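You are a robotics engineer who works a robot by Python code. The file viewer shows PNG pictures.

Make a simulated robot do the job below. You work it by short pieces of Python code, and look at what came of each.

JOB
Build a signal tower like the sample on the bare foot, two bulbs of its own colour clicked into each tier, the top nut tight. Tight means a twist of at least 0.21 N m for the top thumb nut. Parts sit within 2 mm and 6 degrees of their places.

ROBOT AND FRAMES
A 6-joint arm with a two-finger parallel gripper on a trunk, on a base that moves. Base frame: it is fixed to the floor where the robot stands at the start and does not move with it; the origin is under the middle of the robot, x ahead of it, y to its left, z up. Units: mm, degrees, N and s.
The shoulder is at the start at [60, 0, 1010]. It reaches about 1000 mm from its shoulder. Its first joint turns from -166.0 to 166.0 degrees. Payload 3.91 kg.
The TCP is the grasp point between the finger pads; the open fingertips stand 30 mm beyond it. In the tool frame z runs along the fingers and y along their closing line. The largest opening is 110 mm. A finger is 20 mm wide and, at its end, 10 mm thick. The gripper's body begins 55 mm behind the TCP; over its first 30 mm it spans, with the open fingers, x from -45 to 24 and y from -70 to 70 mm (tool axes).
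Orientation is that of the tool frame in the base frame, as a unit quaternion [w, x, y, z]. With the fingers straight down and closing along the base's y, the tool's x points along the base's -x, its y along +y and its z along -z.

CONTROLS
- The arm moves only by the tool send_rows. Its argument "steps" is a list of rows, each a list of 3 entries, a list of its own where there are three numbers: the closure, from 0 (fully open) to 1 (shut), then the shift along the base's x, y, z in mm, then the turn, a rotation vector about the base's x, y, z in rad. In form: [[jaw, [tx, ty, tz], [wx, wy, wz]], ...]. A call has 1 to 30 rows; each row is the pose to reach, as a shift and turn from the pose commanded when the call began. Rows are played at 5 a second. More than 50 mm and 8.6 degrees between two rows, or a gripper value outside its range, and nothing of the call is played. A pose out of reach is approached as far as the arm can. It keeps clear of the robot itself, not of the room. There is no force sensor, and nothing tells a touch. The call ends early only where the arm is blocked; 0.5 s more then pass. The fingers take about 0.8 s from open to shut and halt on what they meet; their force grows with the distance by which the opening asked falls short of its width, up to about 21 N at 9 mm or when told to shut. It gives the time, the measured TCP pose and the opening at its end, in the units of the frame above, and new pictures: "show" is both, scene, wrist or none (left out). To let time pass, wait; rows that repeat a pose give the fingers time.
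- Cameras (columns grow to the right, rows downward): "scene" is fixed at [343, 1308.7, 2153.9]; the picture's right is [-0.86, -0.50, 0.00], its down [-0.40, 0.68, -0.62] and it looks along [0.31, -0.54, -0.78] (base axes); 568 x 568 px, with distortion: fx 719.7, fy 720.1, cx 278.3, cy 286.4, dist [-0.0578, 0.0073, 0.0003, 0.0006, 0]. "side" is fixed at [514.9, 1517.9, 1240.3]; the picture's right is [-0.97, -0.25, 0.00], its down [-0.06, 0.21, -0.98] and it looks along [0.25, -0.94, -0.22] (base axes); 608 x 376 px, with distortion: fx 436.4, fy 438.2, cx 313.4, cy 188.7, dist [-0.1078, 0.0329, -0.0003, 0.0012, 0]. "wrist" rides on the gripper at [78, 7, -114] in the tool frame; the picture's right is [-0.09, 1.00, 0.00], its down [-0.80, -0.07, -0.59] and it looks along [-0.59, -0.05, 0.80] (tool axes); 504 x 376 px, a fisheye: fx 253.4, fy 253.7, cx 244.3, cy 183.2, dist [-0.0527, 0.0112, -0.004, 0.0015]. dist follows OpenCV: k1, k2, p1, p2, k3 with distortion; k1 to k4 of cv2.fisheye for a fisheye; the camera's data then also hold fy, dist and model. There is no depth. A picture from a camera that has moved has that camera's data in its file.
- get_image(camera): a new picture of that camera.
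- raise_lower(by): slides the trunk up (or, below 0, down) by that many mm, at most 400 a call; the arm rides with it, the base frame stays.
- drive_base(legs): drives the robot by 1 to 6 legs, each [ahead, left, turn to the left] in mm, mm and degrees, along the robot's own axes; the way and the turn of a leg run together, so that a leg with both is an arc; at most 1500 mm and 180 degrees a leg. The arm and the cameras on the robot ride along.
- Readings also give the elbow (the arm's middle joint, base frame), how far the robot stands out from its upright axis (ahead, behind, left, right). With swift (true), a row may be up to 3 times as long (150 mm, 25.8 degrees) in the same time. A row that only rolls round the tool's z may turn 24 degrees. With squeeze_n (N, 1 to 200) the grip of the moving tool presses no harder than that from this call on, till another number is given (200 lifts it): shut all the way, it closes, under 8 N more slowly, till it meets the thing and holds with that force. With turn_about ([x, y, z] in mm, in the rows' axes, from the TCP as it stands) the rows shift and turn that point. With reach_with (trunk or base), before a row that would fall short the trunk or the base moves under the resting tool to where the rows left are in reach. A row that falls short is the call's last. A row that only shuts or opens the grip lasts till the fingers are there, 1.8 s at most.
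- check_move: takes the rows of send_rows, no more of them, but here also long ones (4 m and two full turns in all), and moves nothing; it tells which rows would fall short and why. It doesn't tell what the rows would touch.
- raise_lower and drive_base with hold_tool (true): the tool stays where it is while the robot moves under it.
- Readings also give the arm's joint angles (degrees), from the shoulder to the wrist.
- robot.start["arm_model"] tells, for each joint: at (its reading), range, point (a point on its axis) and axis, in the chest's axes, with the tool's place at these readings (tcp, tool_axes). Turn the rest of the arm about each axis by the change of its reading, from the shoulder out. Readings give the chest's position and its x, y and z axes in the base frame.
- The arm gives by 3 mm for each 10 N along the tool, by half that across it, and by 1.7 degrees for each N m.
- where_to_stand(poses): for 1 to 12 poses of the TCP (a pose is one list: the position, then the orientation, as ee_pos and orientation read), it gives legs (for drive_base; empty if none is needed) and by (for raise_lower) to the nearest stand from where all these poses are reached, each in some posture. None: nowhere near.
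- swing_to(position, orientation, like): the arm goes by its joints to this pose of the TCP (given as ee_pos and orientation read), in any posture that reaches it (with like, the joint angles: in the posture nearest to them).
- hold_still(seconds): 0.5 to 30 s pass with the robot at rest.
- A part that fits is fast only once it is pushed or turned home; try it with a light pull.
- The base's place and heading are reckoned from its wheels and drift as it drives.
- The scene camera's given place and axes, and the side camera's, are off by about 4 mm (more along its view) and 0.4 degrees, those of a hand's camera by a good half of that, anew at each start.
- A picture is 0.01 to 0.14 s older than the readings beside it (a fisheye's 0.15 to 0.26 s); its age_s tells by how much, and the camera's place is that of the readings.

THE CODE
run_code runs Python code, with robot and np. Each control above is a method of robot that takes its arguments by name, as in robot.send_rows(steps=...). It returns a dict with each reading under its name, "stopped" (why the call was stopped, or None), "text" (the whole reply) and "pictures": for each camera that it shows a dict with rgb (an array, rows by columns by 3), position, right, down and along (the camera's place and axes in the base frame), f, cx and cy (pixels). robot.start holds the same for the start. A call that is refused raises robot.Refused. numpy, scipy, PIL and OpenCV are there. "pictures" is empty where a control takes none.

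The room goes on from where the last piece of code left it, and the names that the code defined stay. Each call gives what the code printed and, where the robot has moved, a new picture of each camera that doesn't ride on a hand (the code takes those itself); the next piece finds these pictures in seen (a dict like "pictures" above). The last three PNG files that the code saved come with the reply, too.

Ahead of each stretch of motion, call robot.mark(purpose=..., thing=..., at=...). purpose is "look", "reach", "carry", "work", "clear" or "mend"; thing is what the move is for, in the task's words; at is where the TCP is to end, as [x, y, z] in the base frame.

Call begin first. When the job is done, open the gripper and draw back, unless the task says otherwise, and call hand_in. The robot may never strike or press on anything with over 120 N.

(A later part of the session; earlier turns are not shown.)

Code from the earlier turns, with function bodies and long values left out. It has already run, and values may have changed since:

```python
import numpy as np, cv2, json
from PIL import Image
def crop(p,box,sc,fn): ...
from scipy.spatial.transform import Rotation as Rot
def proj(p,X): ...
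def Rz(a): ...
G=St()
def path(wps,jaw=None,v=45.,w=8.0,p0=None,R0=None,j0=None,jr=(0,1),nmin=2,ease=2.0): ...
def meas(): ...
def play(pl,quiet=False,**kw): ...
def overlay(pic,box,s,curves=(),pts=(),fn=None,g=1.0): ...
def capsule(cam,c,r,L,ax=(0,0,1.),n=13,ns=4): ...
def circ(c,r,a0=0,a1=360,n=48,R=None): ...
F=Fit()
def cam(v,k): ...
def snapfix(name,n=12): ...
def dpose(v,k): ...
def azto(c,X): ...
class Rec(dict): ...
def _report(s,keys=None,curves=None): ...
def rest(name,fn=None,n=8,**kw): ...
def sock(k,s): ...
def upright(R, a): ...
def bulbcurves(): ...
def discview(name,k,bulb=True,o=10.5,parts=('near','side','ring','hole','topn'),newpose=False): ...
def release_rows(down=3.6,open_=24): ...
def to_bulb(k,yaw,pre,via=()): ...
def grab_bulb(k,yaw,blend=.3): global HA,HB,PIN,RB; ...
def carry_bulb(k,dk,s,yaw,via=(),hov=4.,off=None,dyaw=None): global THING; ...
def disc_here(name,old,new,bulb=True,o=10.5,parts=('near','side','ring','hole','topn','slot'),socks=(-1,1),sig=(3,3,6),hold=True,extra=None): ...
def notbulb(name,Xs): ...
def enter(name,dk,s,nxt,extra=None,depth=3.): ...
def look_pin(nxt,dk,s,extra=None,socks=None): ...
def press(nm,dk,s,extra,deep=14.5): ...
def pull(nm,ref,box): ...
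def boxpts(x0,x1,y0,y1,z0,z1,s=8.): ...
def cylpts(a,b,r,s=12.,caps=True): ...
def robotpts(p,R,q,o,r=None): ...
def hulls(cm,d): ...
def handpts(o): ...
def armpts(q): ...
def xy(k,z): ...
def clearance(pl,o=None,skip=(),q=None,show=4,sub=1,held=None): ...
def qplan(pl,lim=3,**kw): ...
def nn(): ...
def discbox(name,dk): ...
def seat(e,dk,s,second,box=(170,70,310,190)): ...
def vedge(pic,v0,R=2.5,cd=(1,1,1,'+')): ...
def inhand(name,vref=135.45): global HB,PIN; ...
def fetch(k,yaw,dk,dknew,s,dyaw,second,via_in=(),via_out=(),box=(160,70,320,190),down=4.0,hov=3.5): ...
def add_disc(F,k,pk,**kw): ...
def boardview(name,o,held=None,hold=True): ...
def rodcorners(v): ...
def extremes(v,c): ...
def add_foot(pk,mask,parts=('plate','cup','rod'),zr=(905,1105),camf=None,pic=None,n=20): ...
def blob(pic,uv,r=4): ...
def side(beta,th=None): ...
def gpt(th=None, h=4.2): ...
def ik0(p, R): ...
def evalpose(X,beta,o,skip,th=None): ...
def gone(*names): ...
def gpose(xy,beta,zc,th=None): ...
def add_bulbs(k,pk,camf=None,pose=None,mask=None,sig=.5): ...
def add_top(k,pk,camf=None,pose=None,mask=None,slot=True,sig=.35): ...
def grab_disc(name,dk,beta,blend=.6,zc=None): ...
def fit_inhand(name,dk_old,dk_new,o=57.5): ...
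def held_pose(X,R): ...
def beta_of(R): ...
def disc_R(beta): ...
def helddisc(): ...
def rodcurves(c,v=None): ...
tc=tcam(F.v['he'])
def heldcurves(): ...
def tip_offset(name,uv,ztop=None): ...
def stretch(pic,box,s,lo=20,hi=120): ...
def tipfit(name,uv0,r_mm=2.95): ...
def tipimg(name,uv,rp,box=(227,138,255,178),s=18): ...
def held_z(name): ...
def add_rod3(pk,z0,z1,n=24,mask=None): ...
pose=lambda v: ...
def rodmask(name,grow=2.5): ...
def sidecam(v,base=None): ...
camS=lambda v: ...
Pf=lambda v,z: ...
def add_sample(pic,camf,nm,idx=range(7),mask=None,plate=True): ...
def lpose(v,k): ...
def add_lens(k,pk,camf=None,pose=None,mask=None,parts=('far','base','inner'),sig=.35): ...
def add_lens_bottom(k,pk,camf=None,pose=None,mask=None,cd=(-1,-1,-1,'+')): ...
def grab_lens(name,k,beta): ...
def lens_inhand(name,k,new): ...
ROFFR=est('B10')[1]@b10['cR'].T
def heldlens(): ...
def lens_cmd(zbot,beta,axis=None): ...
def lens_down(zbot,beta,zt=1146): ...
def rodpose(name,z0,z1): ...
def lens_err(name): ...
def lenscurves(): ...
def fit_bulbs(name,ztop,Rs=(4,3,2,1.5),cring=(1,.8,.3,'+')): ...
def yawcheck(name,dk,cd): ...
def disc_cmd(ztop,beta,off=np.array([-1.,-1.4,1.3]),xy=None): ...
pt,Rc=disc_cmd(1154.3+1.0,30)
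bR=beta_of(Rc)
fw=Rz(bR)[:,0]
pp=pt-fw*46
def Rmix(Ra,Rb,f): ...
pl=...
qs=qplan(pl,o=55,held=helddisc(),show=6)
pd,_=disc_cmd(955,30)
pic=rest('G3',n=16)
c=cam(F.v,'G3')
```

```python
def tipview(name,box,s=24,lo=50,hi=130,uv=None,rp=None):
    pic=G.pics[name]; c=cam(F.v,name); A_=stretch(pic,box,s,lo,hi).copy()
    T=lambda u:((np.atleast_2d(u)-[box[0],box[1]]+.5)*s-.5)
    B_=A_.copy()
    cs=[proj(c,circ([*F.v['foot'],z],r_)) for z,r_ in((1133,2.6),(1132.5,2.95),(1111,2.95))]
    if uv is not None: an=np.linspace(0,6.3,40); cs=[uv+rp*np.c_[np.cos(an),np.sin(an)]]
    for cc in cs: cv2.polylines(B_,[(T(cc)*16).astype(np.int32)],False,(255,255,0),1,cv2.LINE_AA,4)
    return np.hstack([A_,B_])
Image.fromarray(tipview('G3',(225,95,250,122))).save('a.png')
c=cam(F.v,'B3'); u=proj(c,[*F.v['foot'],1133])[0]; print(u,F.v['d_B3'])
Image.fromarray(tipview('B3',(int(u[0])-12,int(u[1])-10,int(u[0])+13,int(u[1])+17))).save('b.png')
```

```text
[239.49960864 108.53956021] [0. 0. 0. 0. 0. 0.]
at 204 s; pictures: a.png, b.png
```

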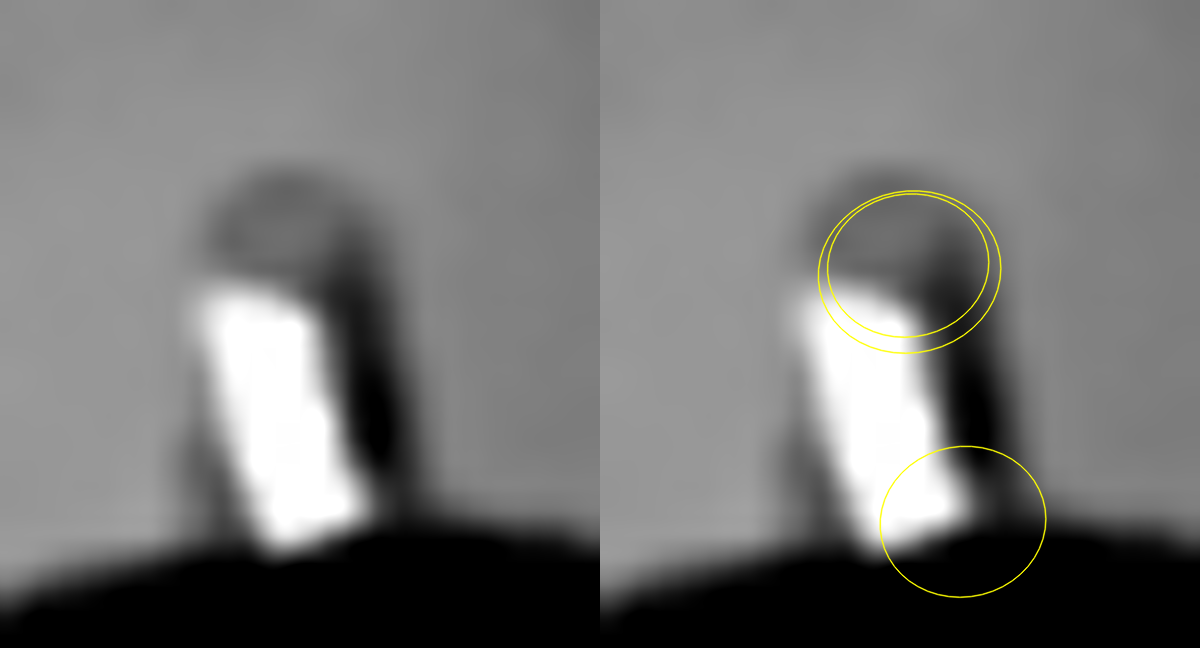

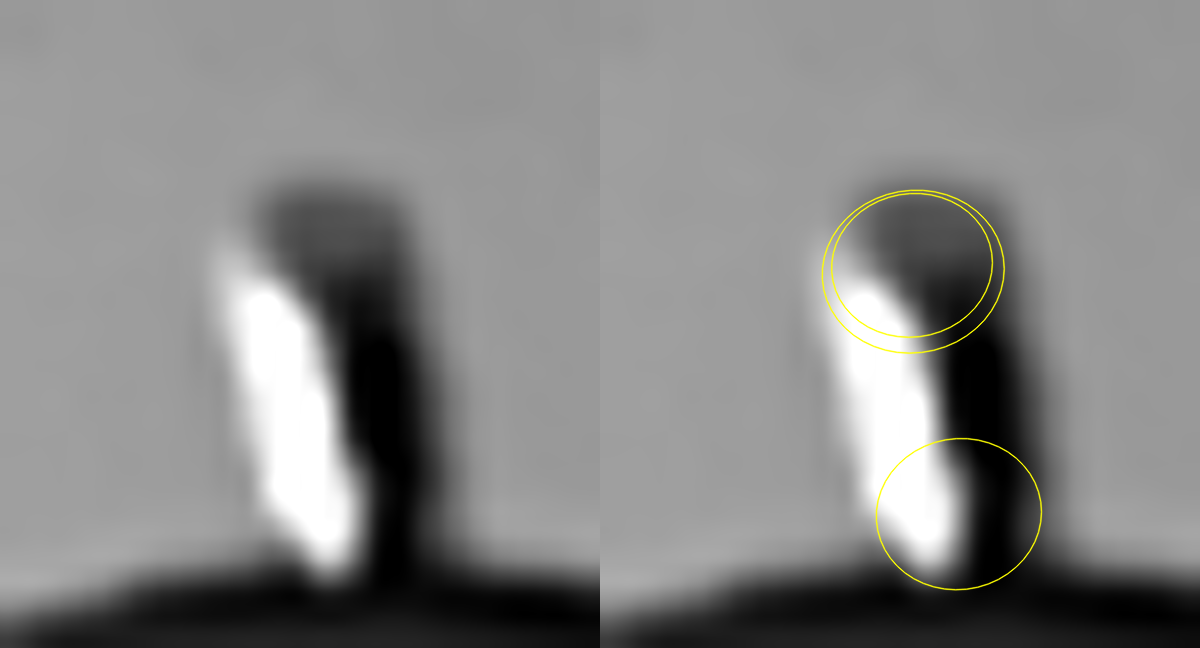

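```python
c=cam(F.v,'G3'); uv=proj(c,[*F.v['foot'],1133])[0]+[-.45,-.8]
d=tip_offset('G3',uv); print(d, held_z('G3'))
p1=G.p+[d[0],d[1],-6]
play(path([(G.p+[d[0]*.7,d[1]*.7,-1.5],None),(p1,None)],v=16))
pic=rest('G4',n=24); c=cam(F.v,'G4'); print(held_z('G4'))
def slotview(name,s=24,lo=5,hi=110,half=15,uv=None,rp=None,tipz=1133):
    pic=G.pics[name]; c=cam(F.v,name); u0=proj(tc,G.Xh)[0]; box=(int(u0[0])-half,int(u0[1])-half+1,int(u0[0])+half+1,int(u0[1])+half+2)
    A_=stretch(pic,box,s,lo,hi).copy(); B_=A_.copy(); T=lambda u:((np.atleast_2d(u)-[box[0],box[1]]+.5)*s-.5)
    S_=c['tp']+c['tR']@G.Xh; ax=c['tR']@G.Rh[:,2]; S_=S_+ax*(tipz-S_[2])/ax[2]
    cs=heldcurves()[1:3]+[proj(c,circ(S_-[0,0,.5],2.95))]
    if uv is not None: an=np.linspace(0,6.3,40); cs.append(uv+rp*np.c_[np.cos(an),np.sin(an)])
    for cc,col in zip(cs,[(0,255,255),(255,0,255),(255,255,0),(0,255,0)]): cv2.polylines(B_,[(T(cc)*16).astype(np.int32)],False,col,1,cv2.LINE_AA,4)
    return np.hstack([A_,B_])
Image.fromarray(slotview('G4')).save('a.png')
overlay(pic,(180,100,300,220),7,heldcurves(),fn='b.png',g=.6);
```

```text
[39.10086678 25.75878748  0.        ] 1155.4080014248352
t 205.4 stop None pos [ 790.4  493.7 1166.5] err [-0.6 -0.9  1.4] rot [-0.14  0.36  0.03] open 55.2 q [14.8, 8.4, 0.0, 102.1, 47.2, 54.7, 97.2] chest [351.7, 616.8, 1099.2]
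1149.354495726465
at 206 s; pictures: scene, side, a.png, b.png
```

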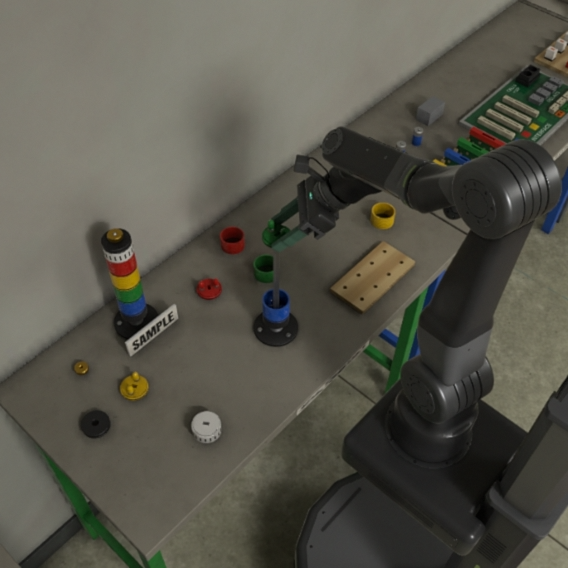

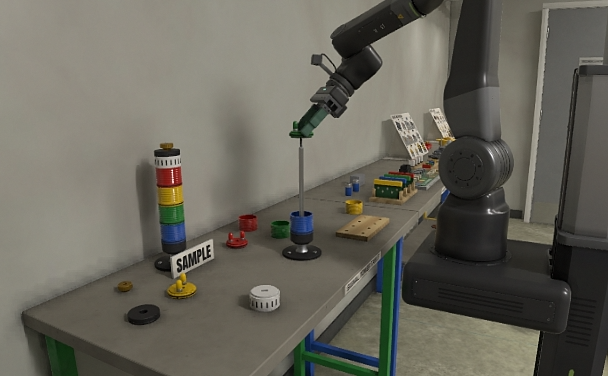

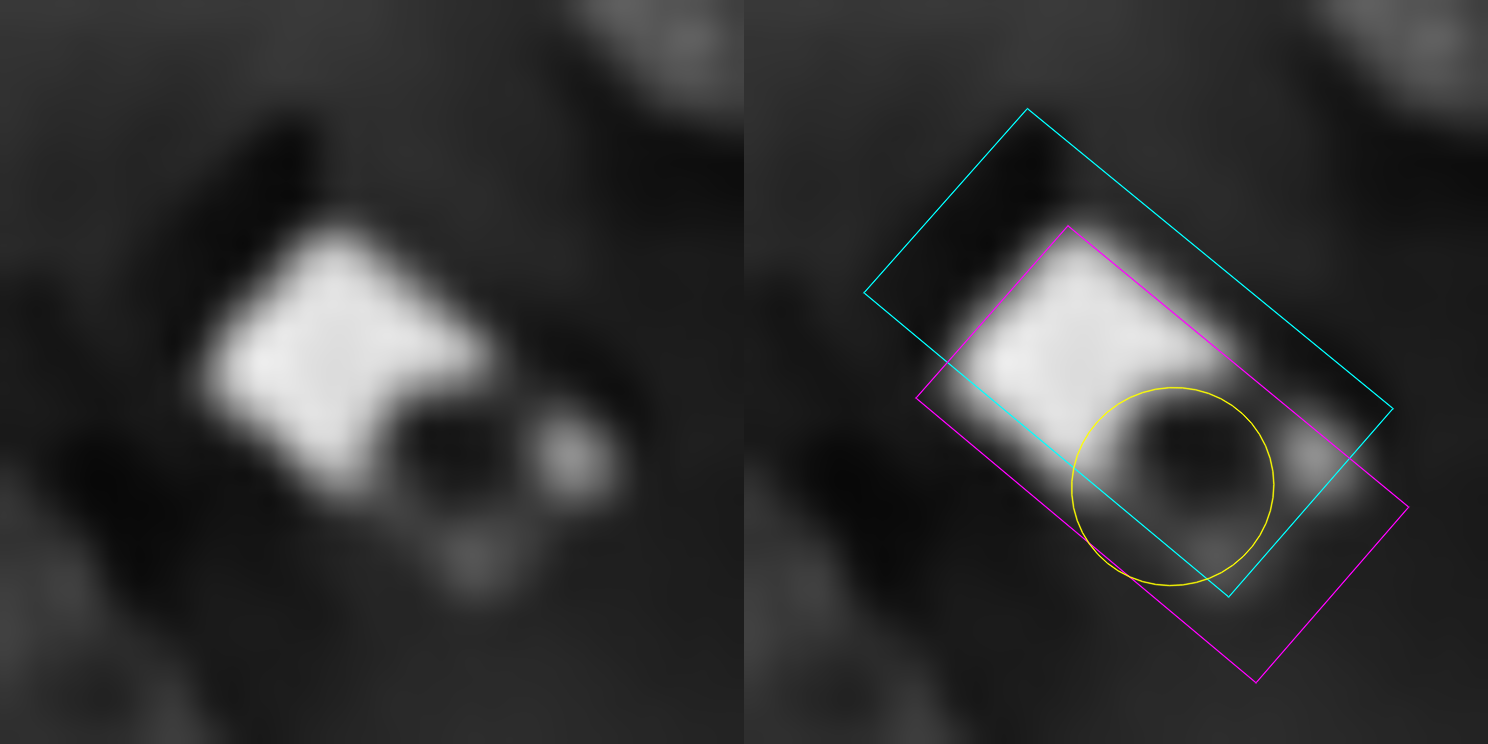

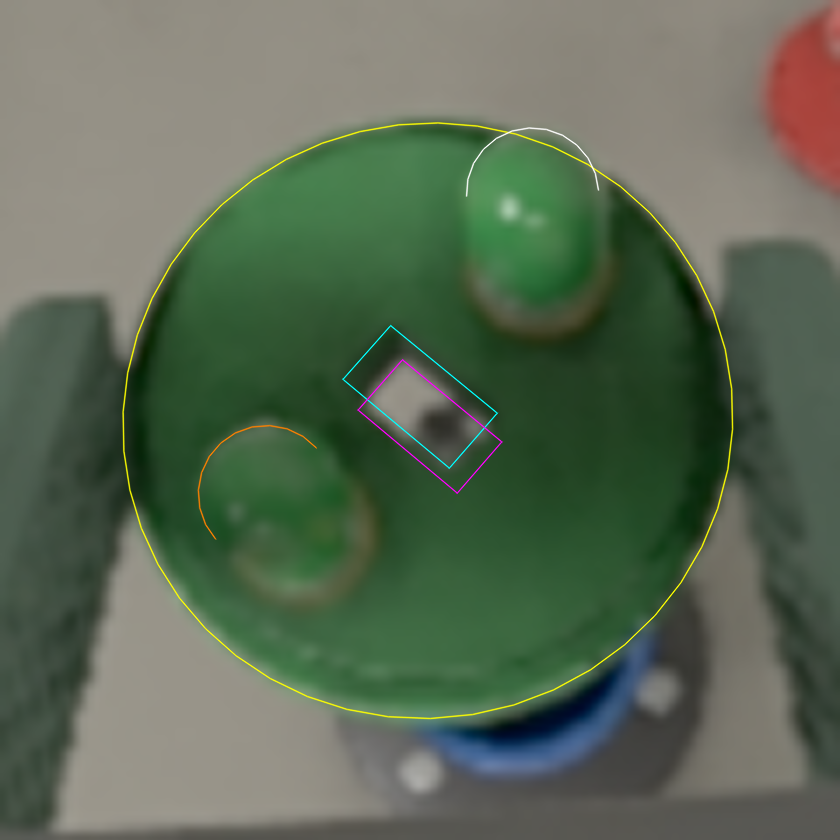

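```python
sv=(G.Xh.copy(),G.Rh.copy())
c=cam(F.v,'B2'); X,R=dpose(F.v,'bdisc4'); G.Xh=(X-c['tp'])@c['tR']; G.Rh=c['tR'].T@R; print(G.Xh)
A_=slotview('B4',s=18); B_=slotview('B7',s=18)
G.Xh,G.Rh=sv
C_=slotview('G4',s=18)
Image.fromarray(np.vstack([A_,C_,B_])).save('a.png')
for k in ('B3','B4','B5','B6','B7','B8','B9','G3','G4'): print(k,G.pics[k]['cp'].round(2),(G.pics[k]['tp']-G.pics[k]['cp']).round(1))
np.set_printoptions(linewidth=200); u0=proj(tc,G.Xh)[0]; print(u0); print(G.pics['G4']['f32'].mean(2)[150:168,232:250].round().astype(int))
```

```text
[-3.03523731 -0.03803358 22.12823303]
B3 [ 791.84  443.24 1173.16] [-1.7 -1.5  1.9]
B4 [ 801.91  488.62 1164.71] [-0.  -1.9  1. ]
B5 [ 802.66  489.7  1146.71] [-1.3 -2.1  3.2]
B6 [ 801.74  490.19 1142.71] [ 1.2 -1.8  1.5]
B7 [ 801.22  488.7  1142.71] [ 0.1 -0.5  2.5]
B8 [ 801.35  488.88 1135.71] [-0.8 -0.3  2.5]
B9 [ 801.35  488.88 1085.71] [0.5 0.3 2.4]
G3 [ 751.91  468.83 1171.15] [-0.2 -1.4  1.5]
G4 [ 791.01  494.59 1165.15] [-0.8 -1.   1.6]
[239.45794045 156.07836005]
[[ 13  12  11  10  13  20  25  23  22  22  22  23  22  21  19  18  16  14]
 [ 11  11  11  14  27  41  43  32  24  21  22  22  22  21  20  20  18  15]
 [ 12  11  13  29  56  76  76  57  37  26  22  21  21  21  21  21  19  16]
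 [ 12  14  26  51  79  93  92  81  62  42  27  21  20  20  20  20  19  17]
 [ 14  26  49  75  93  98  98  94  83  65  44  26  19  17  18  18  17  17]
 [ 21  48  76  94  99  98  97  98  96  87  70  47  27  17  15  15  16  16]
 [ 32  68  94 101  99  97  97  98  98  95  87  71  43  22  15  13  13  14]
 [ 41  76  98 101  99  96  96  96  88  79  71  60  40  25  18  15  13  12]
 [ 37  65  86  95  98  97  95  88  67  51  42  37  30  25  25  25  18  12]
 [ 22  41  61  80  94  97  91  74  44  23  19  19  20  25  35  43  34  21]
 [ 14  20  31  52  79  91  84  60  32  17  14  15  17  27  45  60  53  34]
 [ 13  13  15  27  51  70  71  52  32  21  16  16  18  26  43  60  56  39]
 [ 11  13  13  15  27  44  50  43  33  26  20  20  22  26  35  46  44  33]
 [ 12  13  13  13  17  24  28  30  32  30  27  28  30  30  29  29  26  22]
 [ 13  13  13  14  16  19  21  23  27  30  34  38  36  32  28  22  19  18]
 [ 14  14  14  14  16  18  20  21  23  26  33  40  37  31  25  20  18  18]
 [ 15  15  15  14  15  17  19  21  21  22  28  34  32  27  22  19  18  18]
 [ 15  16  16  16  15  16  18  20  20  21  22  25  24  22  20  20  19  19]]
at 206 s; pictures: a.png
```

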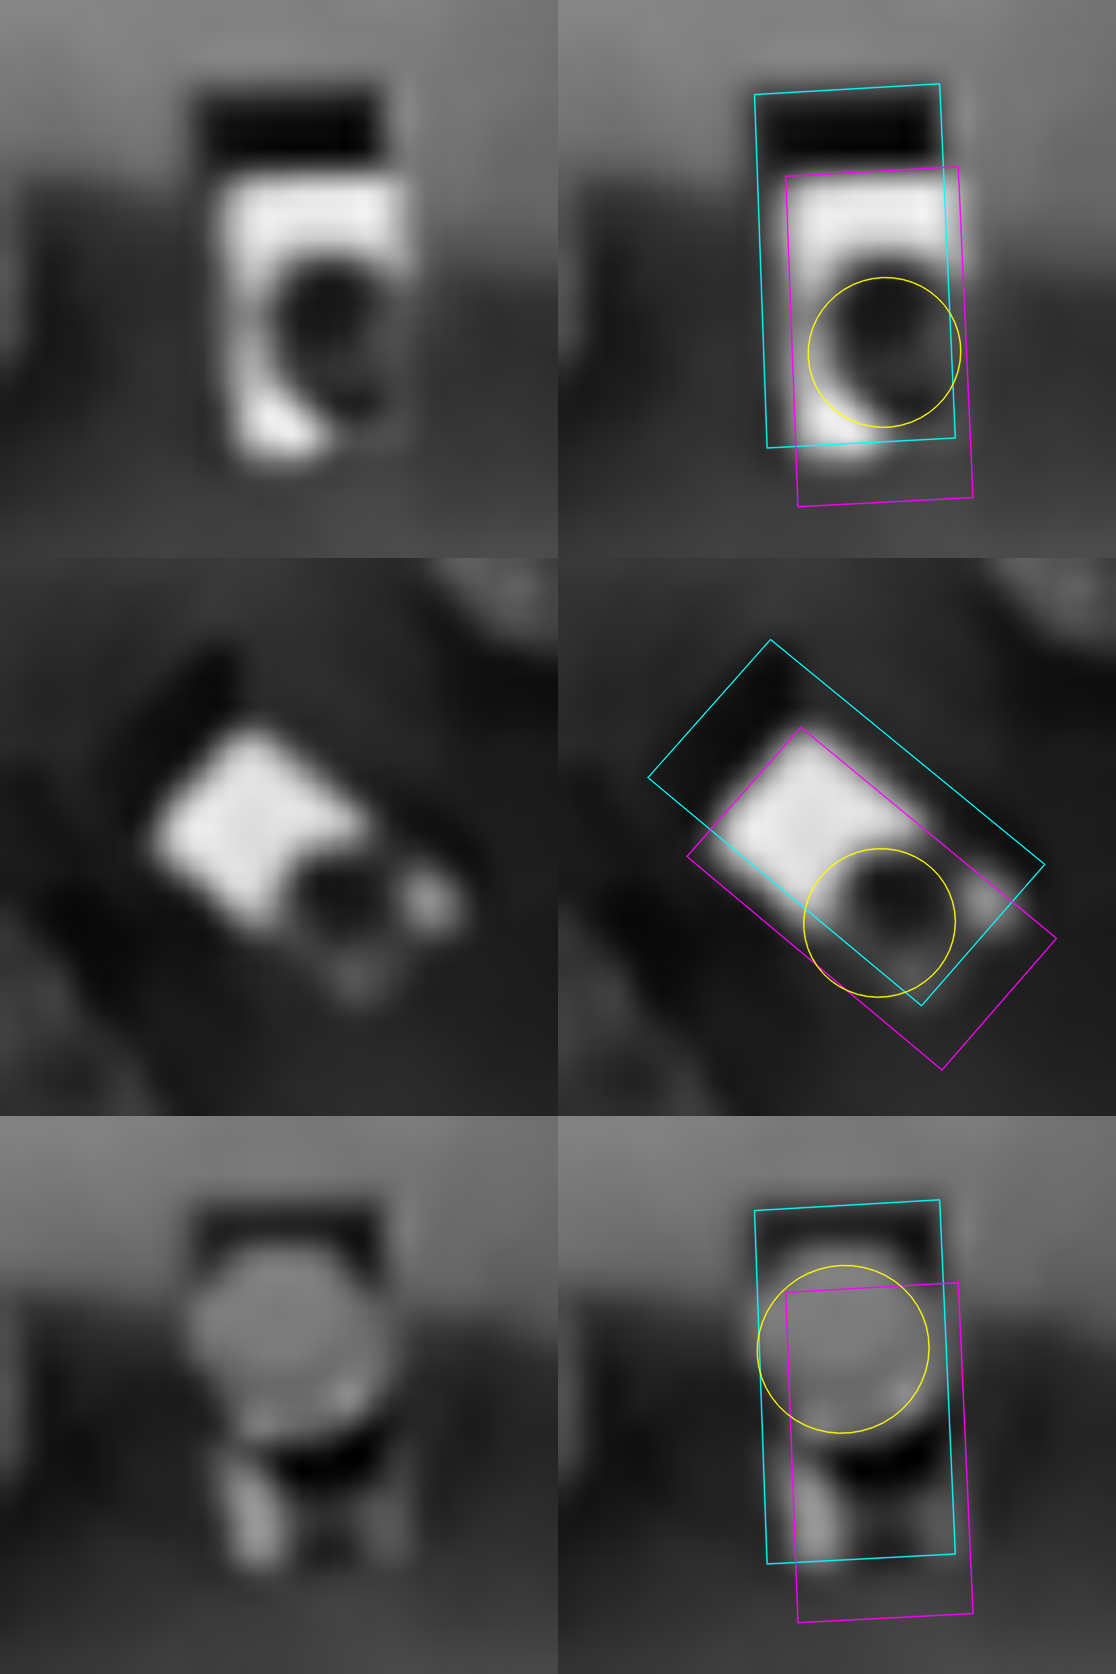

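```python
z0=G.p[2]
play(path([(G.p+[.1,.05,-7.5],None)],v=4))
e=(meas()[0]-G.p); print(e)
if e[2]<3.2:
    play(path([(G.p+[0,0,-14.5],None)],v=7))
pic=rest('G5',n=24); print(held_z('G5'))
Image.fromarray(slotview('G5',hi=150)).save('a.png')
overlay(pic,(180,100,300,220),7,heldcurves(),fn='b.png',g=.6);
```

```text
t 206.9 stop None pos [ 792.   492.8 1159.2] err [ 0.9 -1.8  1.6] rot [-0.17  0.31  0.16] open 55.2 q [14.8, 9.2, 0.0, 102.6, 47.8, 53.8, 96.0] chest [351.7, 616.8, 1099.2]
[ 0.88741668 -1.84019668  1.55211847]
t 208.1 stop None pos [ 792.3  492.7 1143.6] err [ 1.2 -1.9  0.5] rot [-0.17  0.31  0.16] open 55.2 q [15.1, 10.8, 0.0, 103.6, 49.4, 52.3, 93.3] chest [351.7, 616.8, 1099.2]
1126.0925501258494
at 209 s; pictures: scene, side, a.png, b.png
```

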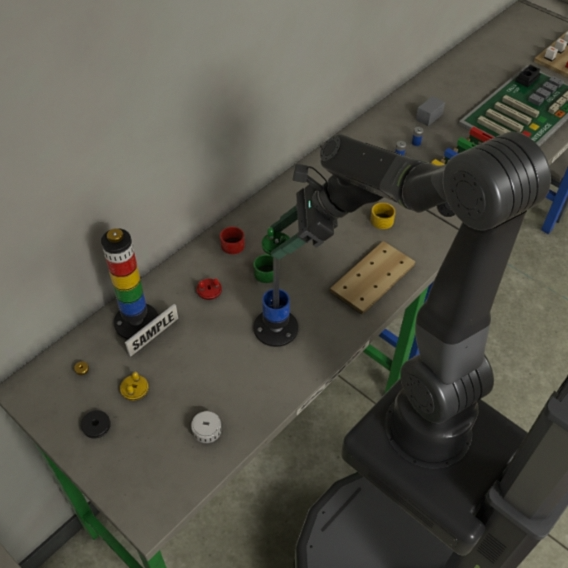

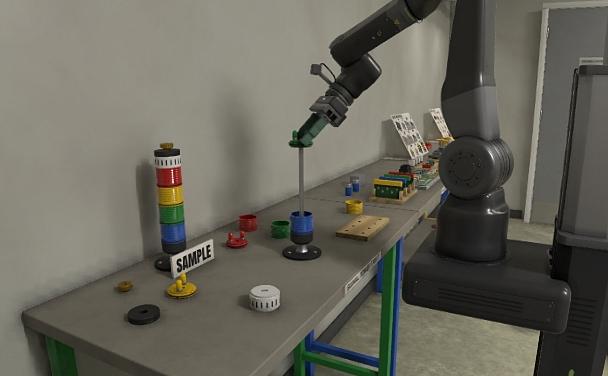

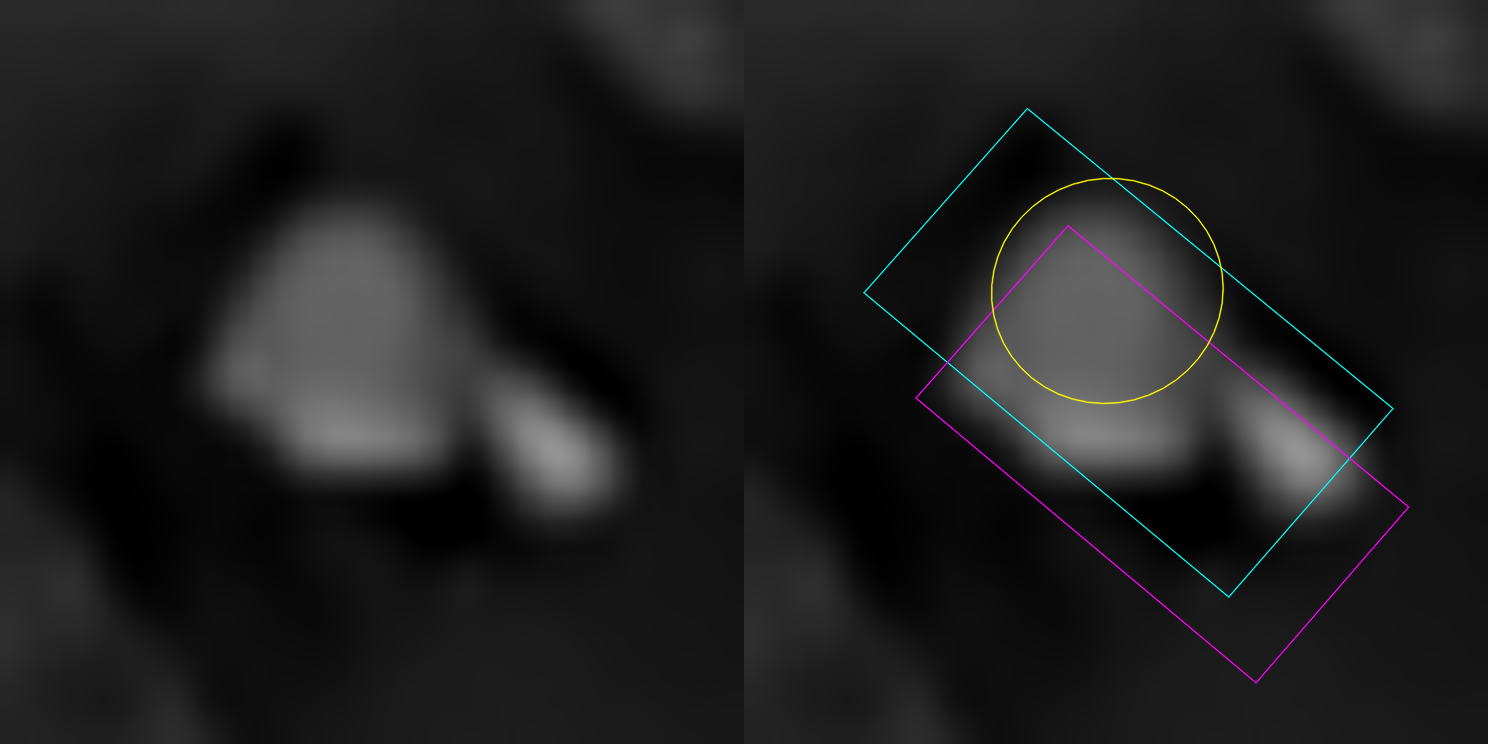

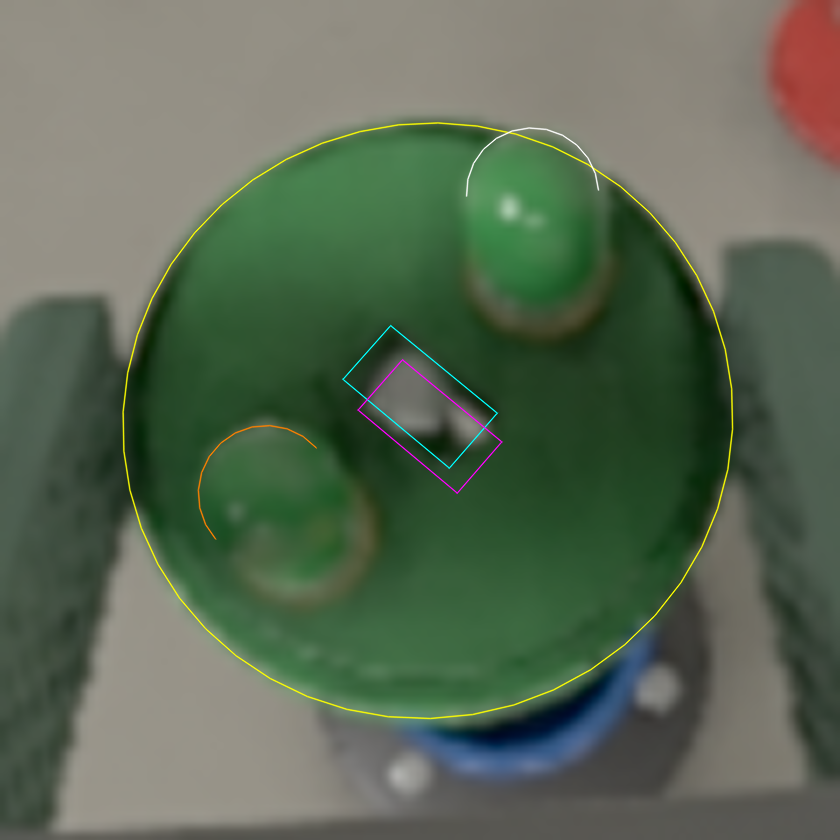

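```python
pic=G.pics['G5']; f=pic['f32']
print(f.mean(2)[147:166,230:250].round().astype(int))
print((f[...,0]-.6*f[...,1])[147:166,230:250].round().astype(int))
uv,rp,n=tipfit('G5',(238.2,154.2),2.6); print(uv,rp,n,tip_offset('G5',uv))
Image.fromarray(slotview('G5',hi=110,uv=uv,rp=rp)).save('a.png')
```

```text
[[18 18 20 19 15 10 10 15 19 19 19 18 17 17 17 17 17 16 13 12]
 [17 19 18 15 10  7  8 13 18 18 18 18 18 18 17 17 17 16 13 12]
 [17 17 15 11  8  7 10 15 19 19 18 18 18 18 18 17 16 16 14 12]
 [15 14 11 10  9 12 21 28 31 30 26 20 17 18 18 16 16 15 14 13]
 [13 11 10 10 14 23 38 46 49 47 38 27 18 16 16 16 15 15 14 13]
 [12 12 12 13 22 37 51 57 60 58 50 37 24 16 14 15 16 16 14 13]
 [12 12 13 19 32 47 57 61 62 62 57 45 31 18 13 13 15 15 14 13]
 [13 12 14 26 41 54 60 62 61 62 60 49 36 24 14 10 12 13 14 13]
 [13 11 17 35 49 56 60 61 61 61 59 51 41 32 18  9  8 10 12 13]
 [10  9 22 44 55 56 60 61 61 61 58 51 45 39 27 16 10  7  8 10]
 [ 9 13 28 51 60 58 61 63 62 61 57 50 44 41 41 37 26 12  6  7]
 [10 13 25 43 53 58 65 68 67 64 59 52 44 39 51 58 51 31 14  6]
 [10 10 14 24 36 51 68 75 76 72 67 58 45 34 51 71 76 60 37 18]
 [10 11 10 12 19 36 59 72 76 74 70 60 43 24 38 66 85 84 63 36]
 [ 8 10 10 10 11 20 35 43 46 45 42 37 25 12 24 50 73 83 69 44]
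 [ 7  9  9 10  9 10 14 17 16 15 13 11  7  5 13 32 52 62 55 36]
 [ 6  8  9  9  8  8 11 13 12  9  6  4  4  4  8 19 29 33 28 20]
 [ 6  8 10  9  8  8 12 14 15 13 10  6  4  6  8 11 14 16 15 15]
 [ 7  9 11 11  9  9 11 14 15 16 14 11 11 14 12 12 13 15 15 16]]
[[-8 -7 -6 -6 -5 -5 -4 -3 -3 -5 -7 -8 -8 -8 -8 -8 -7 -7 -8 -6]
 [-7 -6 -5 -5 -4 -3 -2  0 -1 -3 -5 -7 -8 -8 -8 -7 -7 -7 -8 -7]
 [-6 -6 -5 -4 -3 -2  0  2  2  0 -3 -5 -6 -7 -7 -7 -7 -7 -7 -7]
 [-6 -5 -5 -3 -2  0  4  7  7  6  3 -2 -5 -6 -6 -7 -7 -7 -7 -7]
 [-6 -5 -4 -2  1  6 11 14 16 14 10  4 -2 -5 -6 -6 -7 -7 -7 -6]
 [-5 -4 -2  1  6 13 18 21 22 21 17 10  2 -3 -5 -6 -6 -6 -6 -7]
 [-4 -3 -1  4 11 19 23 25 25 25 22 15  7  0 -4 -5 -5 -6 -6 -6]
 [-3 -2  1  9 16 22 25 26 26 26 24 18 10  4 -1 -4 -4 -5 -6 -6]
 [-3 -2  3 13 20 23 25 26 26 26 24 19 13  9  2 -2 -4 -4 -5 -5]
 [-4 -2  6 17 23 23 24 25 25 25 23 19 15 13  8  3  0 -3 -4 -4]
 [-4  0  8 19 24 23 24 25 25 24 22 18 16 15 15 14  9  2 -2 -4]
 [-4 -1  6 15 20 22 25 27 27 25 23 19 16 15 21 24 22 13  4 -2]
 [-4 -3 -1  5 11 18 25 29 30 28 26 22 17 13 21 30 33 26 15  4]
 [-4 -4 -4 -3  2 10 20 27 29 29 27 23 16  9 16 28 37 36 26 12]
 [-5 -4 -5 -5 -3  1  9 14 16 16 15 13  8  3  8 20 31 35 28 14]
 [-5 -5 -5 -5 -5 -4 -2  0  1  1  1  0 -1 -2  2 11 20 24 19  8]
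 [-5 -5 -5 -5 -6 -6 -5 -4 -4 -4 -5 -5 -4 -4 -1  3  8  9  4 -2]
 [-5 -5 -5 -5 -6 -6 -6 -5 -5 -5 -5 -5 -5 -3 -3 -2 -2 -2 -5 -7]
 [-5 -5 -5 -5 -6 -7 -6 -6 -6 -5 -5 -5 -3 -1 -3 -5 -5 -6 -7 -8]]
[237.65326177 155.91191255] 5.035498219082917 23 [-1.6312502  -0.26556679  0.        ]
at 209 s; pictures: a.png
```

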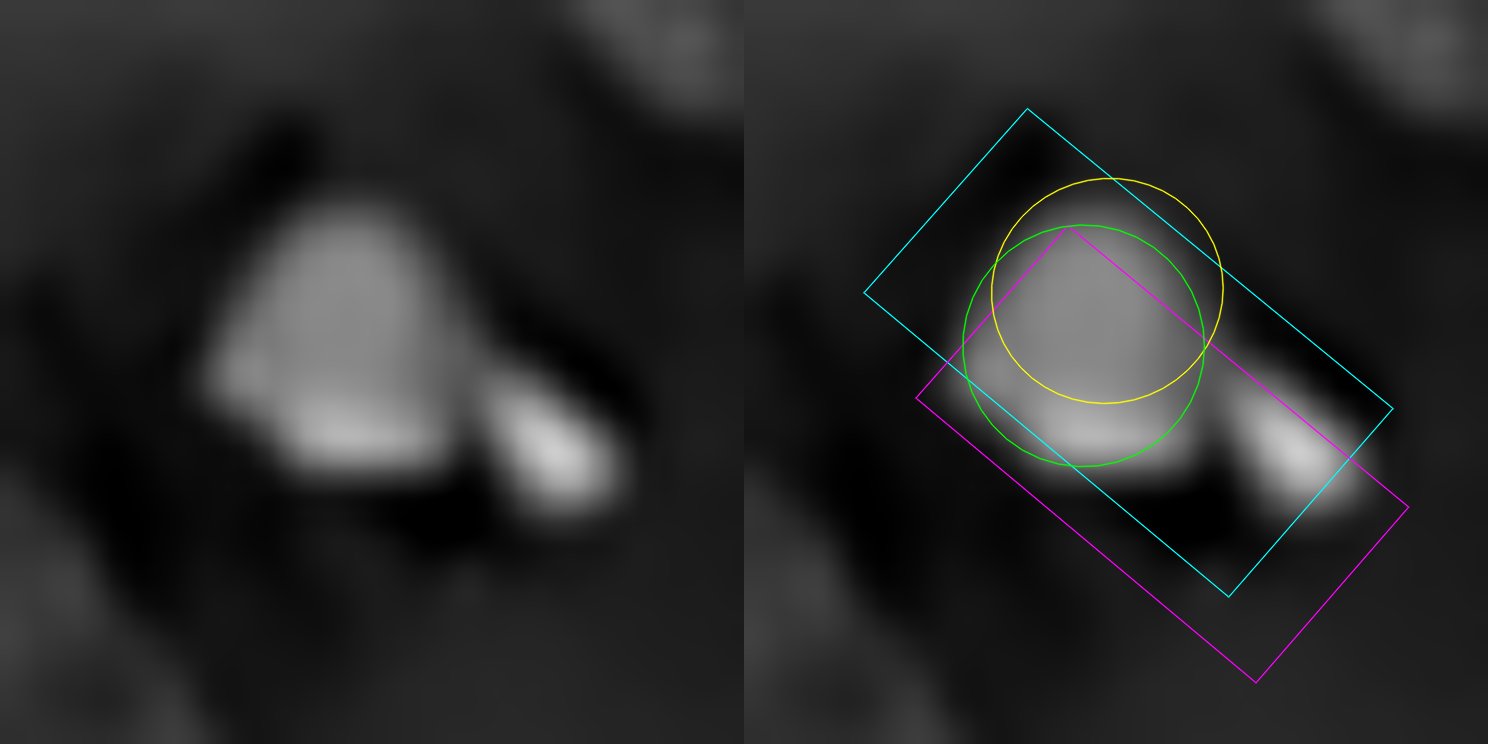

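```python
p1=G.p+[-.9,.05,-.3]
play([(1.,p1,G.R)]+path([(p1+[0,0,-6.2],None)],p0=p1,v=2.5))
pic=rest('G6',n=24); print(held_z('G6'))
Image.fromarray(slotview('G6',hi=110,half=18,s=20)).save('a.png')
overlay(pic,(180,100,300,220),7,heldcurves(),fn='b.png',g=.6);
```

```text
t 210.1 stop None pos [ 791.5  493.8 1137.4] err [ 1.3 -0.9  0.8] rot [-0.2   0.41  0.17] open 55.2 q [15.2, 11.3, 0.0, 104.2, 50.0, 51.6, 92.2] chest [351.7, 616.8, 1099.2]
1120.2819056847193
at 211 s; pictures: scene, side, a.png, b.png
```

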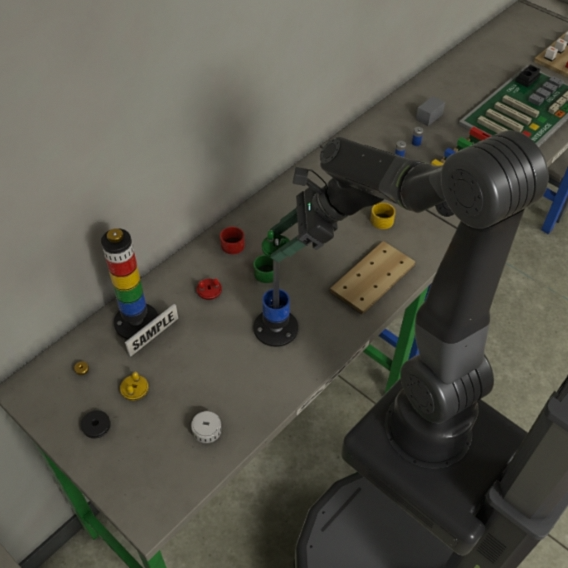

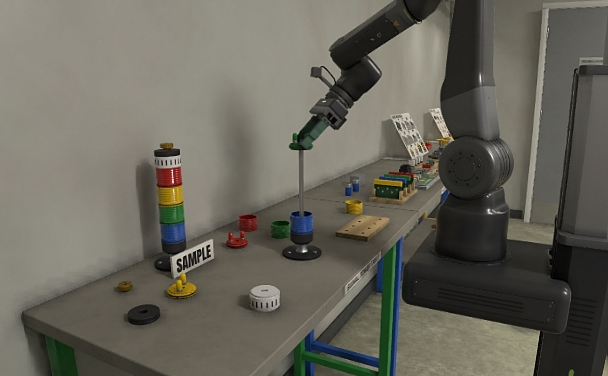

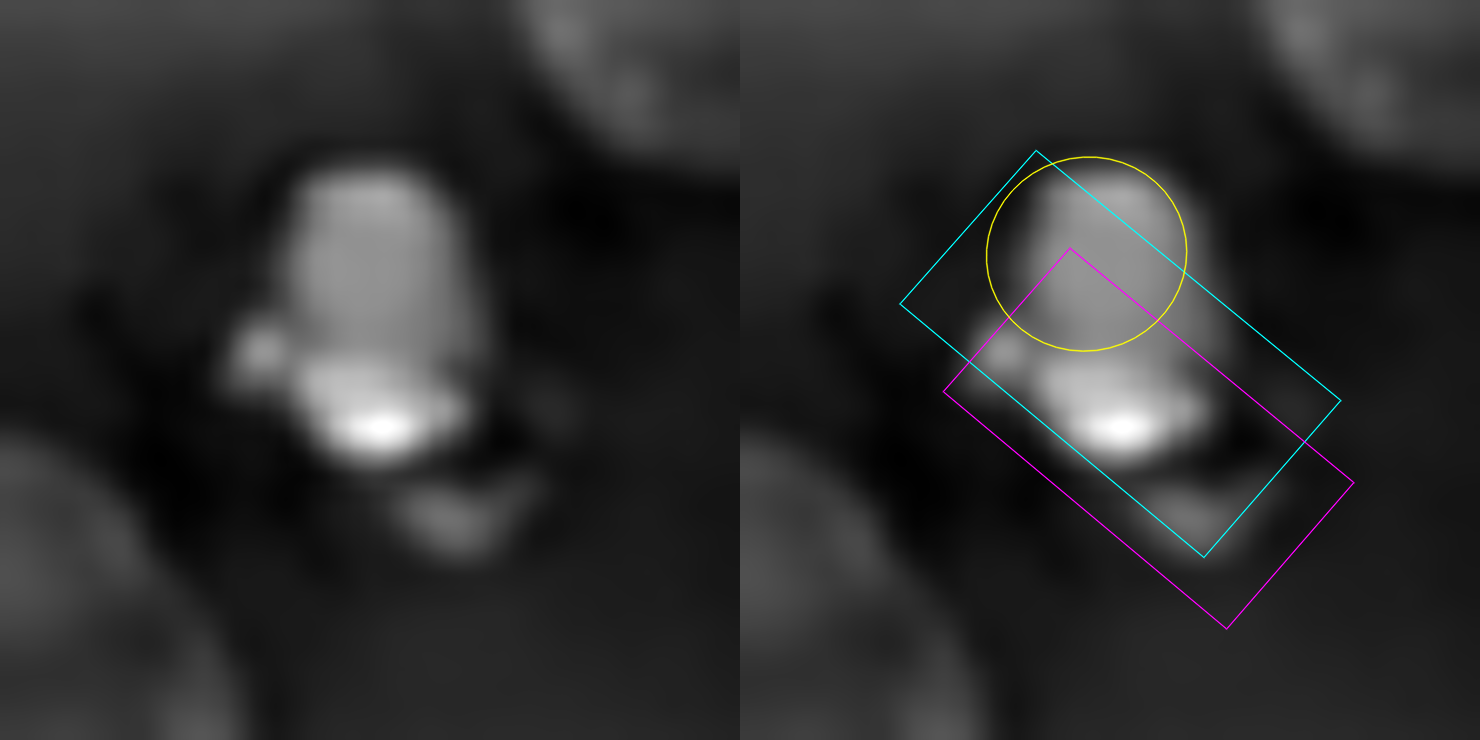

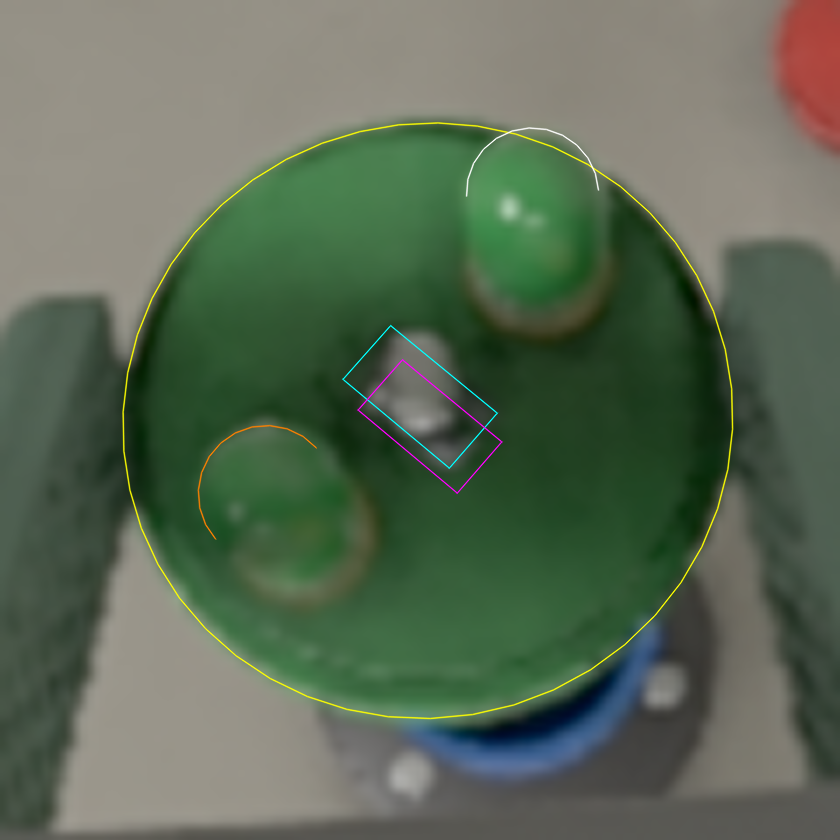

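```python
play(path([(G.p+[0,-.45,-2],None),(G.p+[0,-.45,-9],None)],v=3.5))
e=(meas()[0]-G.p)
assert e[2]<3, e
zt=954.6+1.0+6; dz=zt-(G.p[2]+1.2+(G.R@G.Xh)[2]); print(dz)
pl=path([(G.p+[0,0,dz],None)],v=20)
play(pl)
pic=rest('G7',n=16); print(held_z('G7'))
overlay(pic,(130,0,370,260),4,heldcurves(),fn='b.png',g=.7);
sd=snapfix('side'); crop(sd,(270,170,340,270),9,'a.png')
```

```text
t 211.8 stop None pos [ 790.9  493.5 1128. ] err [ 0.7 -0.7  0.4] rot [0.   0.25 0.09] open 55.2 q [15.4, 12.3, 0.0, 104.9, 51.1, 50.7, 90.4] chest [351.8, 616.7, 1099.2]
-150.09999999999957
t 214.8 stop None pos [789.7 491.7 978.9] err [-0.5 -2.5  1.4] rot [-0.13  0.32  0.06] open 55.2 q [19.5, 33.9, 0.0, 110.1, 73.5, 40.7, 55.1] chest [351.8, 616.1, 1100.1]
961.8226707912677
at 215 s; pictures: scene, side, b.png, a.png
```

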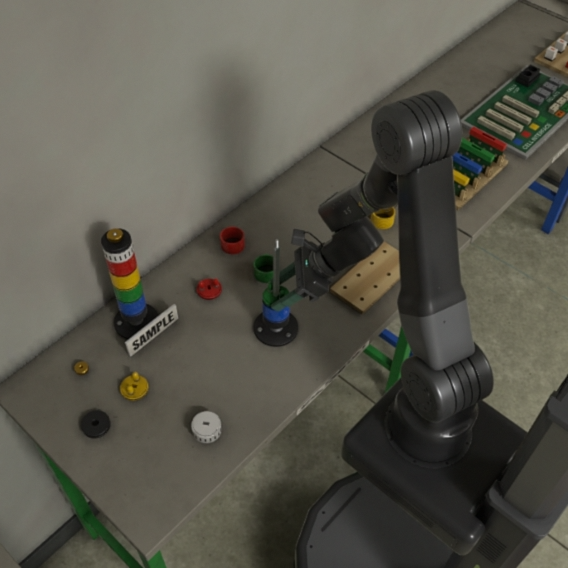

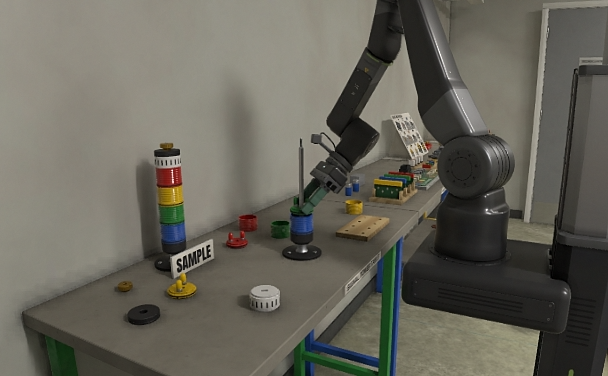

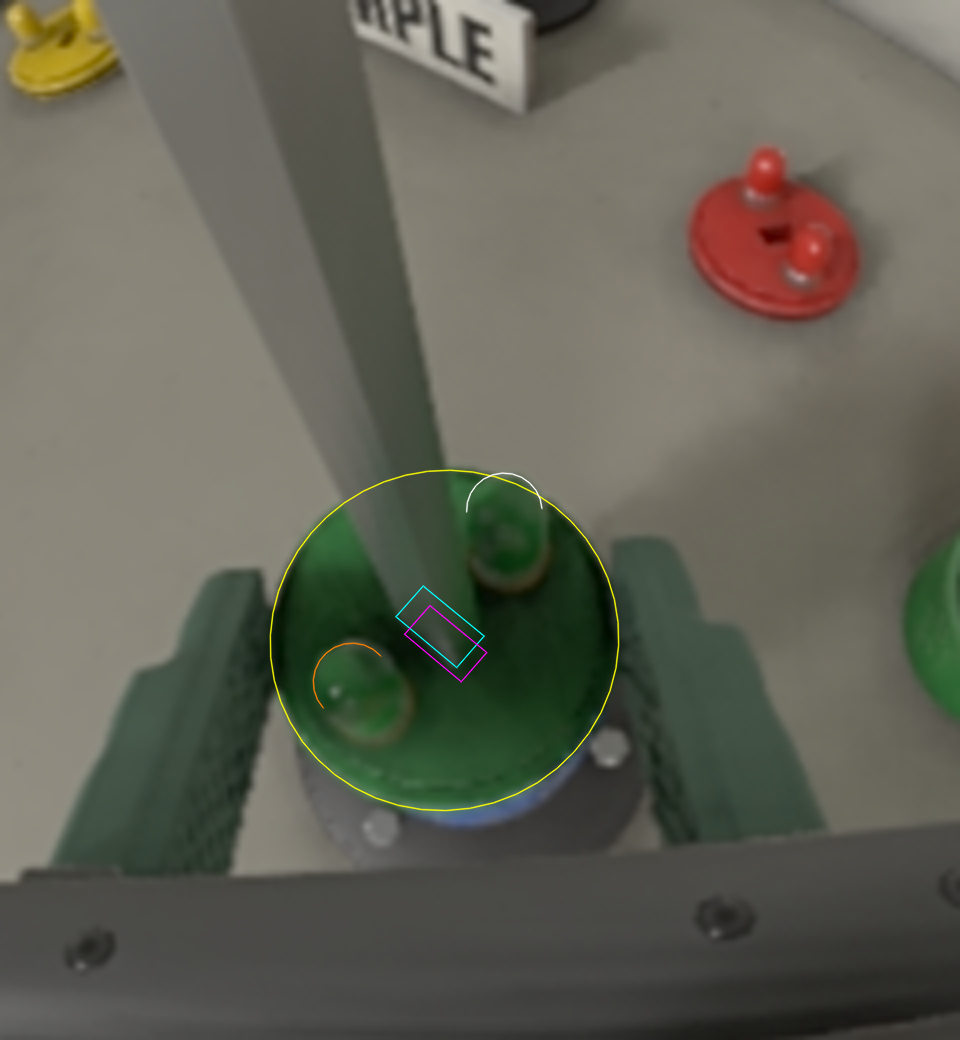

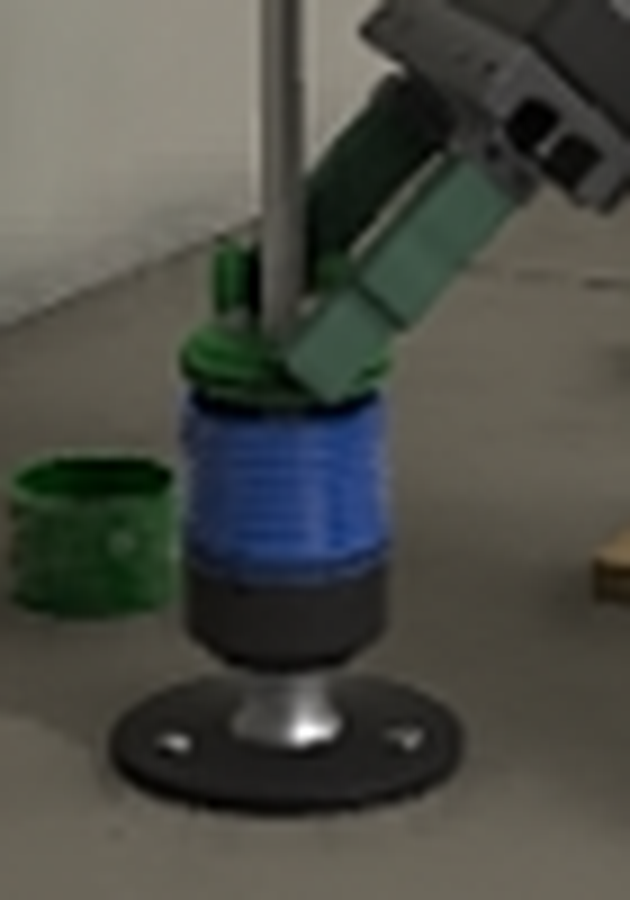

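```python
play(path([(G.p+[0,0,-8.2],None)],v=3))
pic=rest('G8',n=16); print(held_z('G8'))
overlay(pic,(160,90,330,240),5,heldcurves(),fn='b.png',g=.7);
sd=snapfix('side',24); G.sd_G8=sd
A_=overlay(sd,(280,185,325,255),12,[],g=.7); B_=overlay(sd,(152,190,197,260),12,[],g=.7)
Image.fromarray(np.hstack([A_,B_])).save('a.png')
```

```text
t 216.5 stop None pos [789.8 491.9 973.8] err [-0.4 -2.3  4.5] rot [0.13 0.02 0.24] open 55.3 q [19.8, 34.9, 0.0, 110.0, 74.6, 40.7, 53.3] chest [351.5, 616.3, 1100.3]
956.2227302392298
at 217 s; pictures: scene, side, b.png, a.png
```

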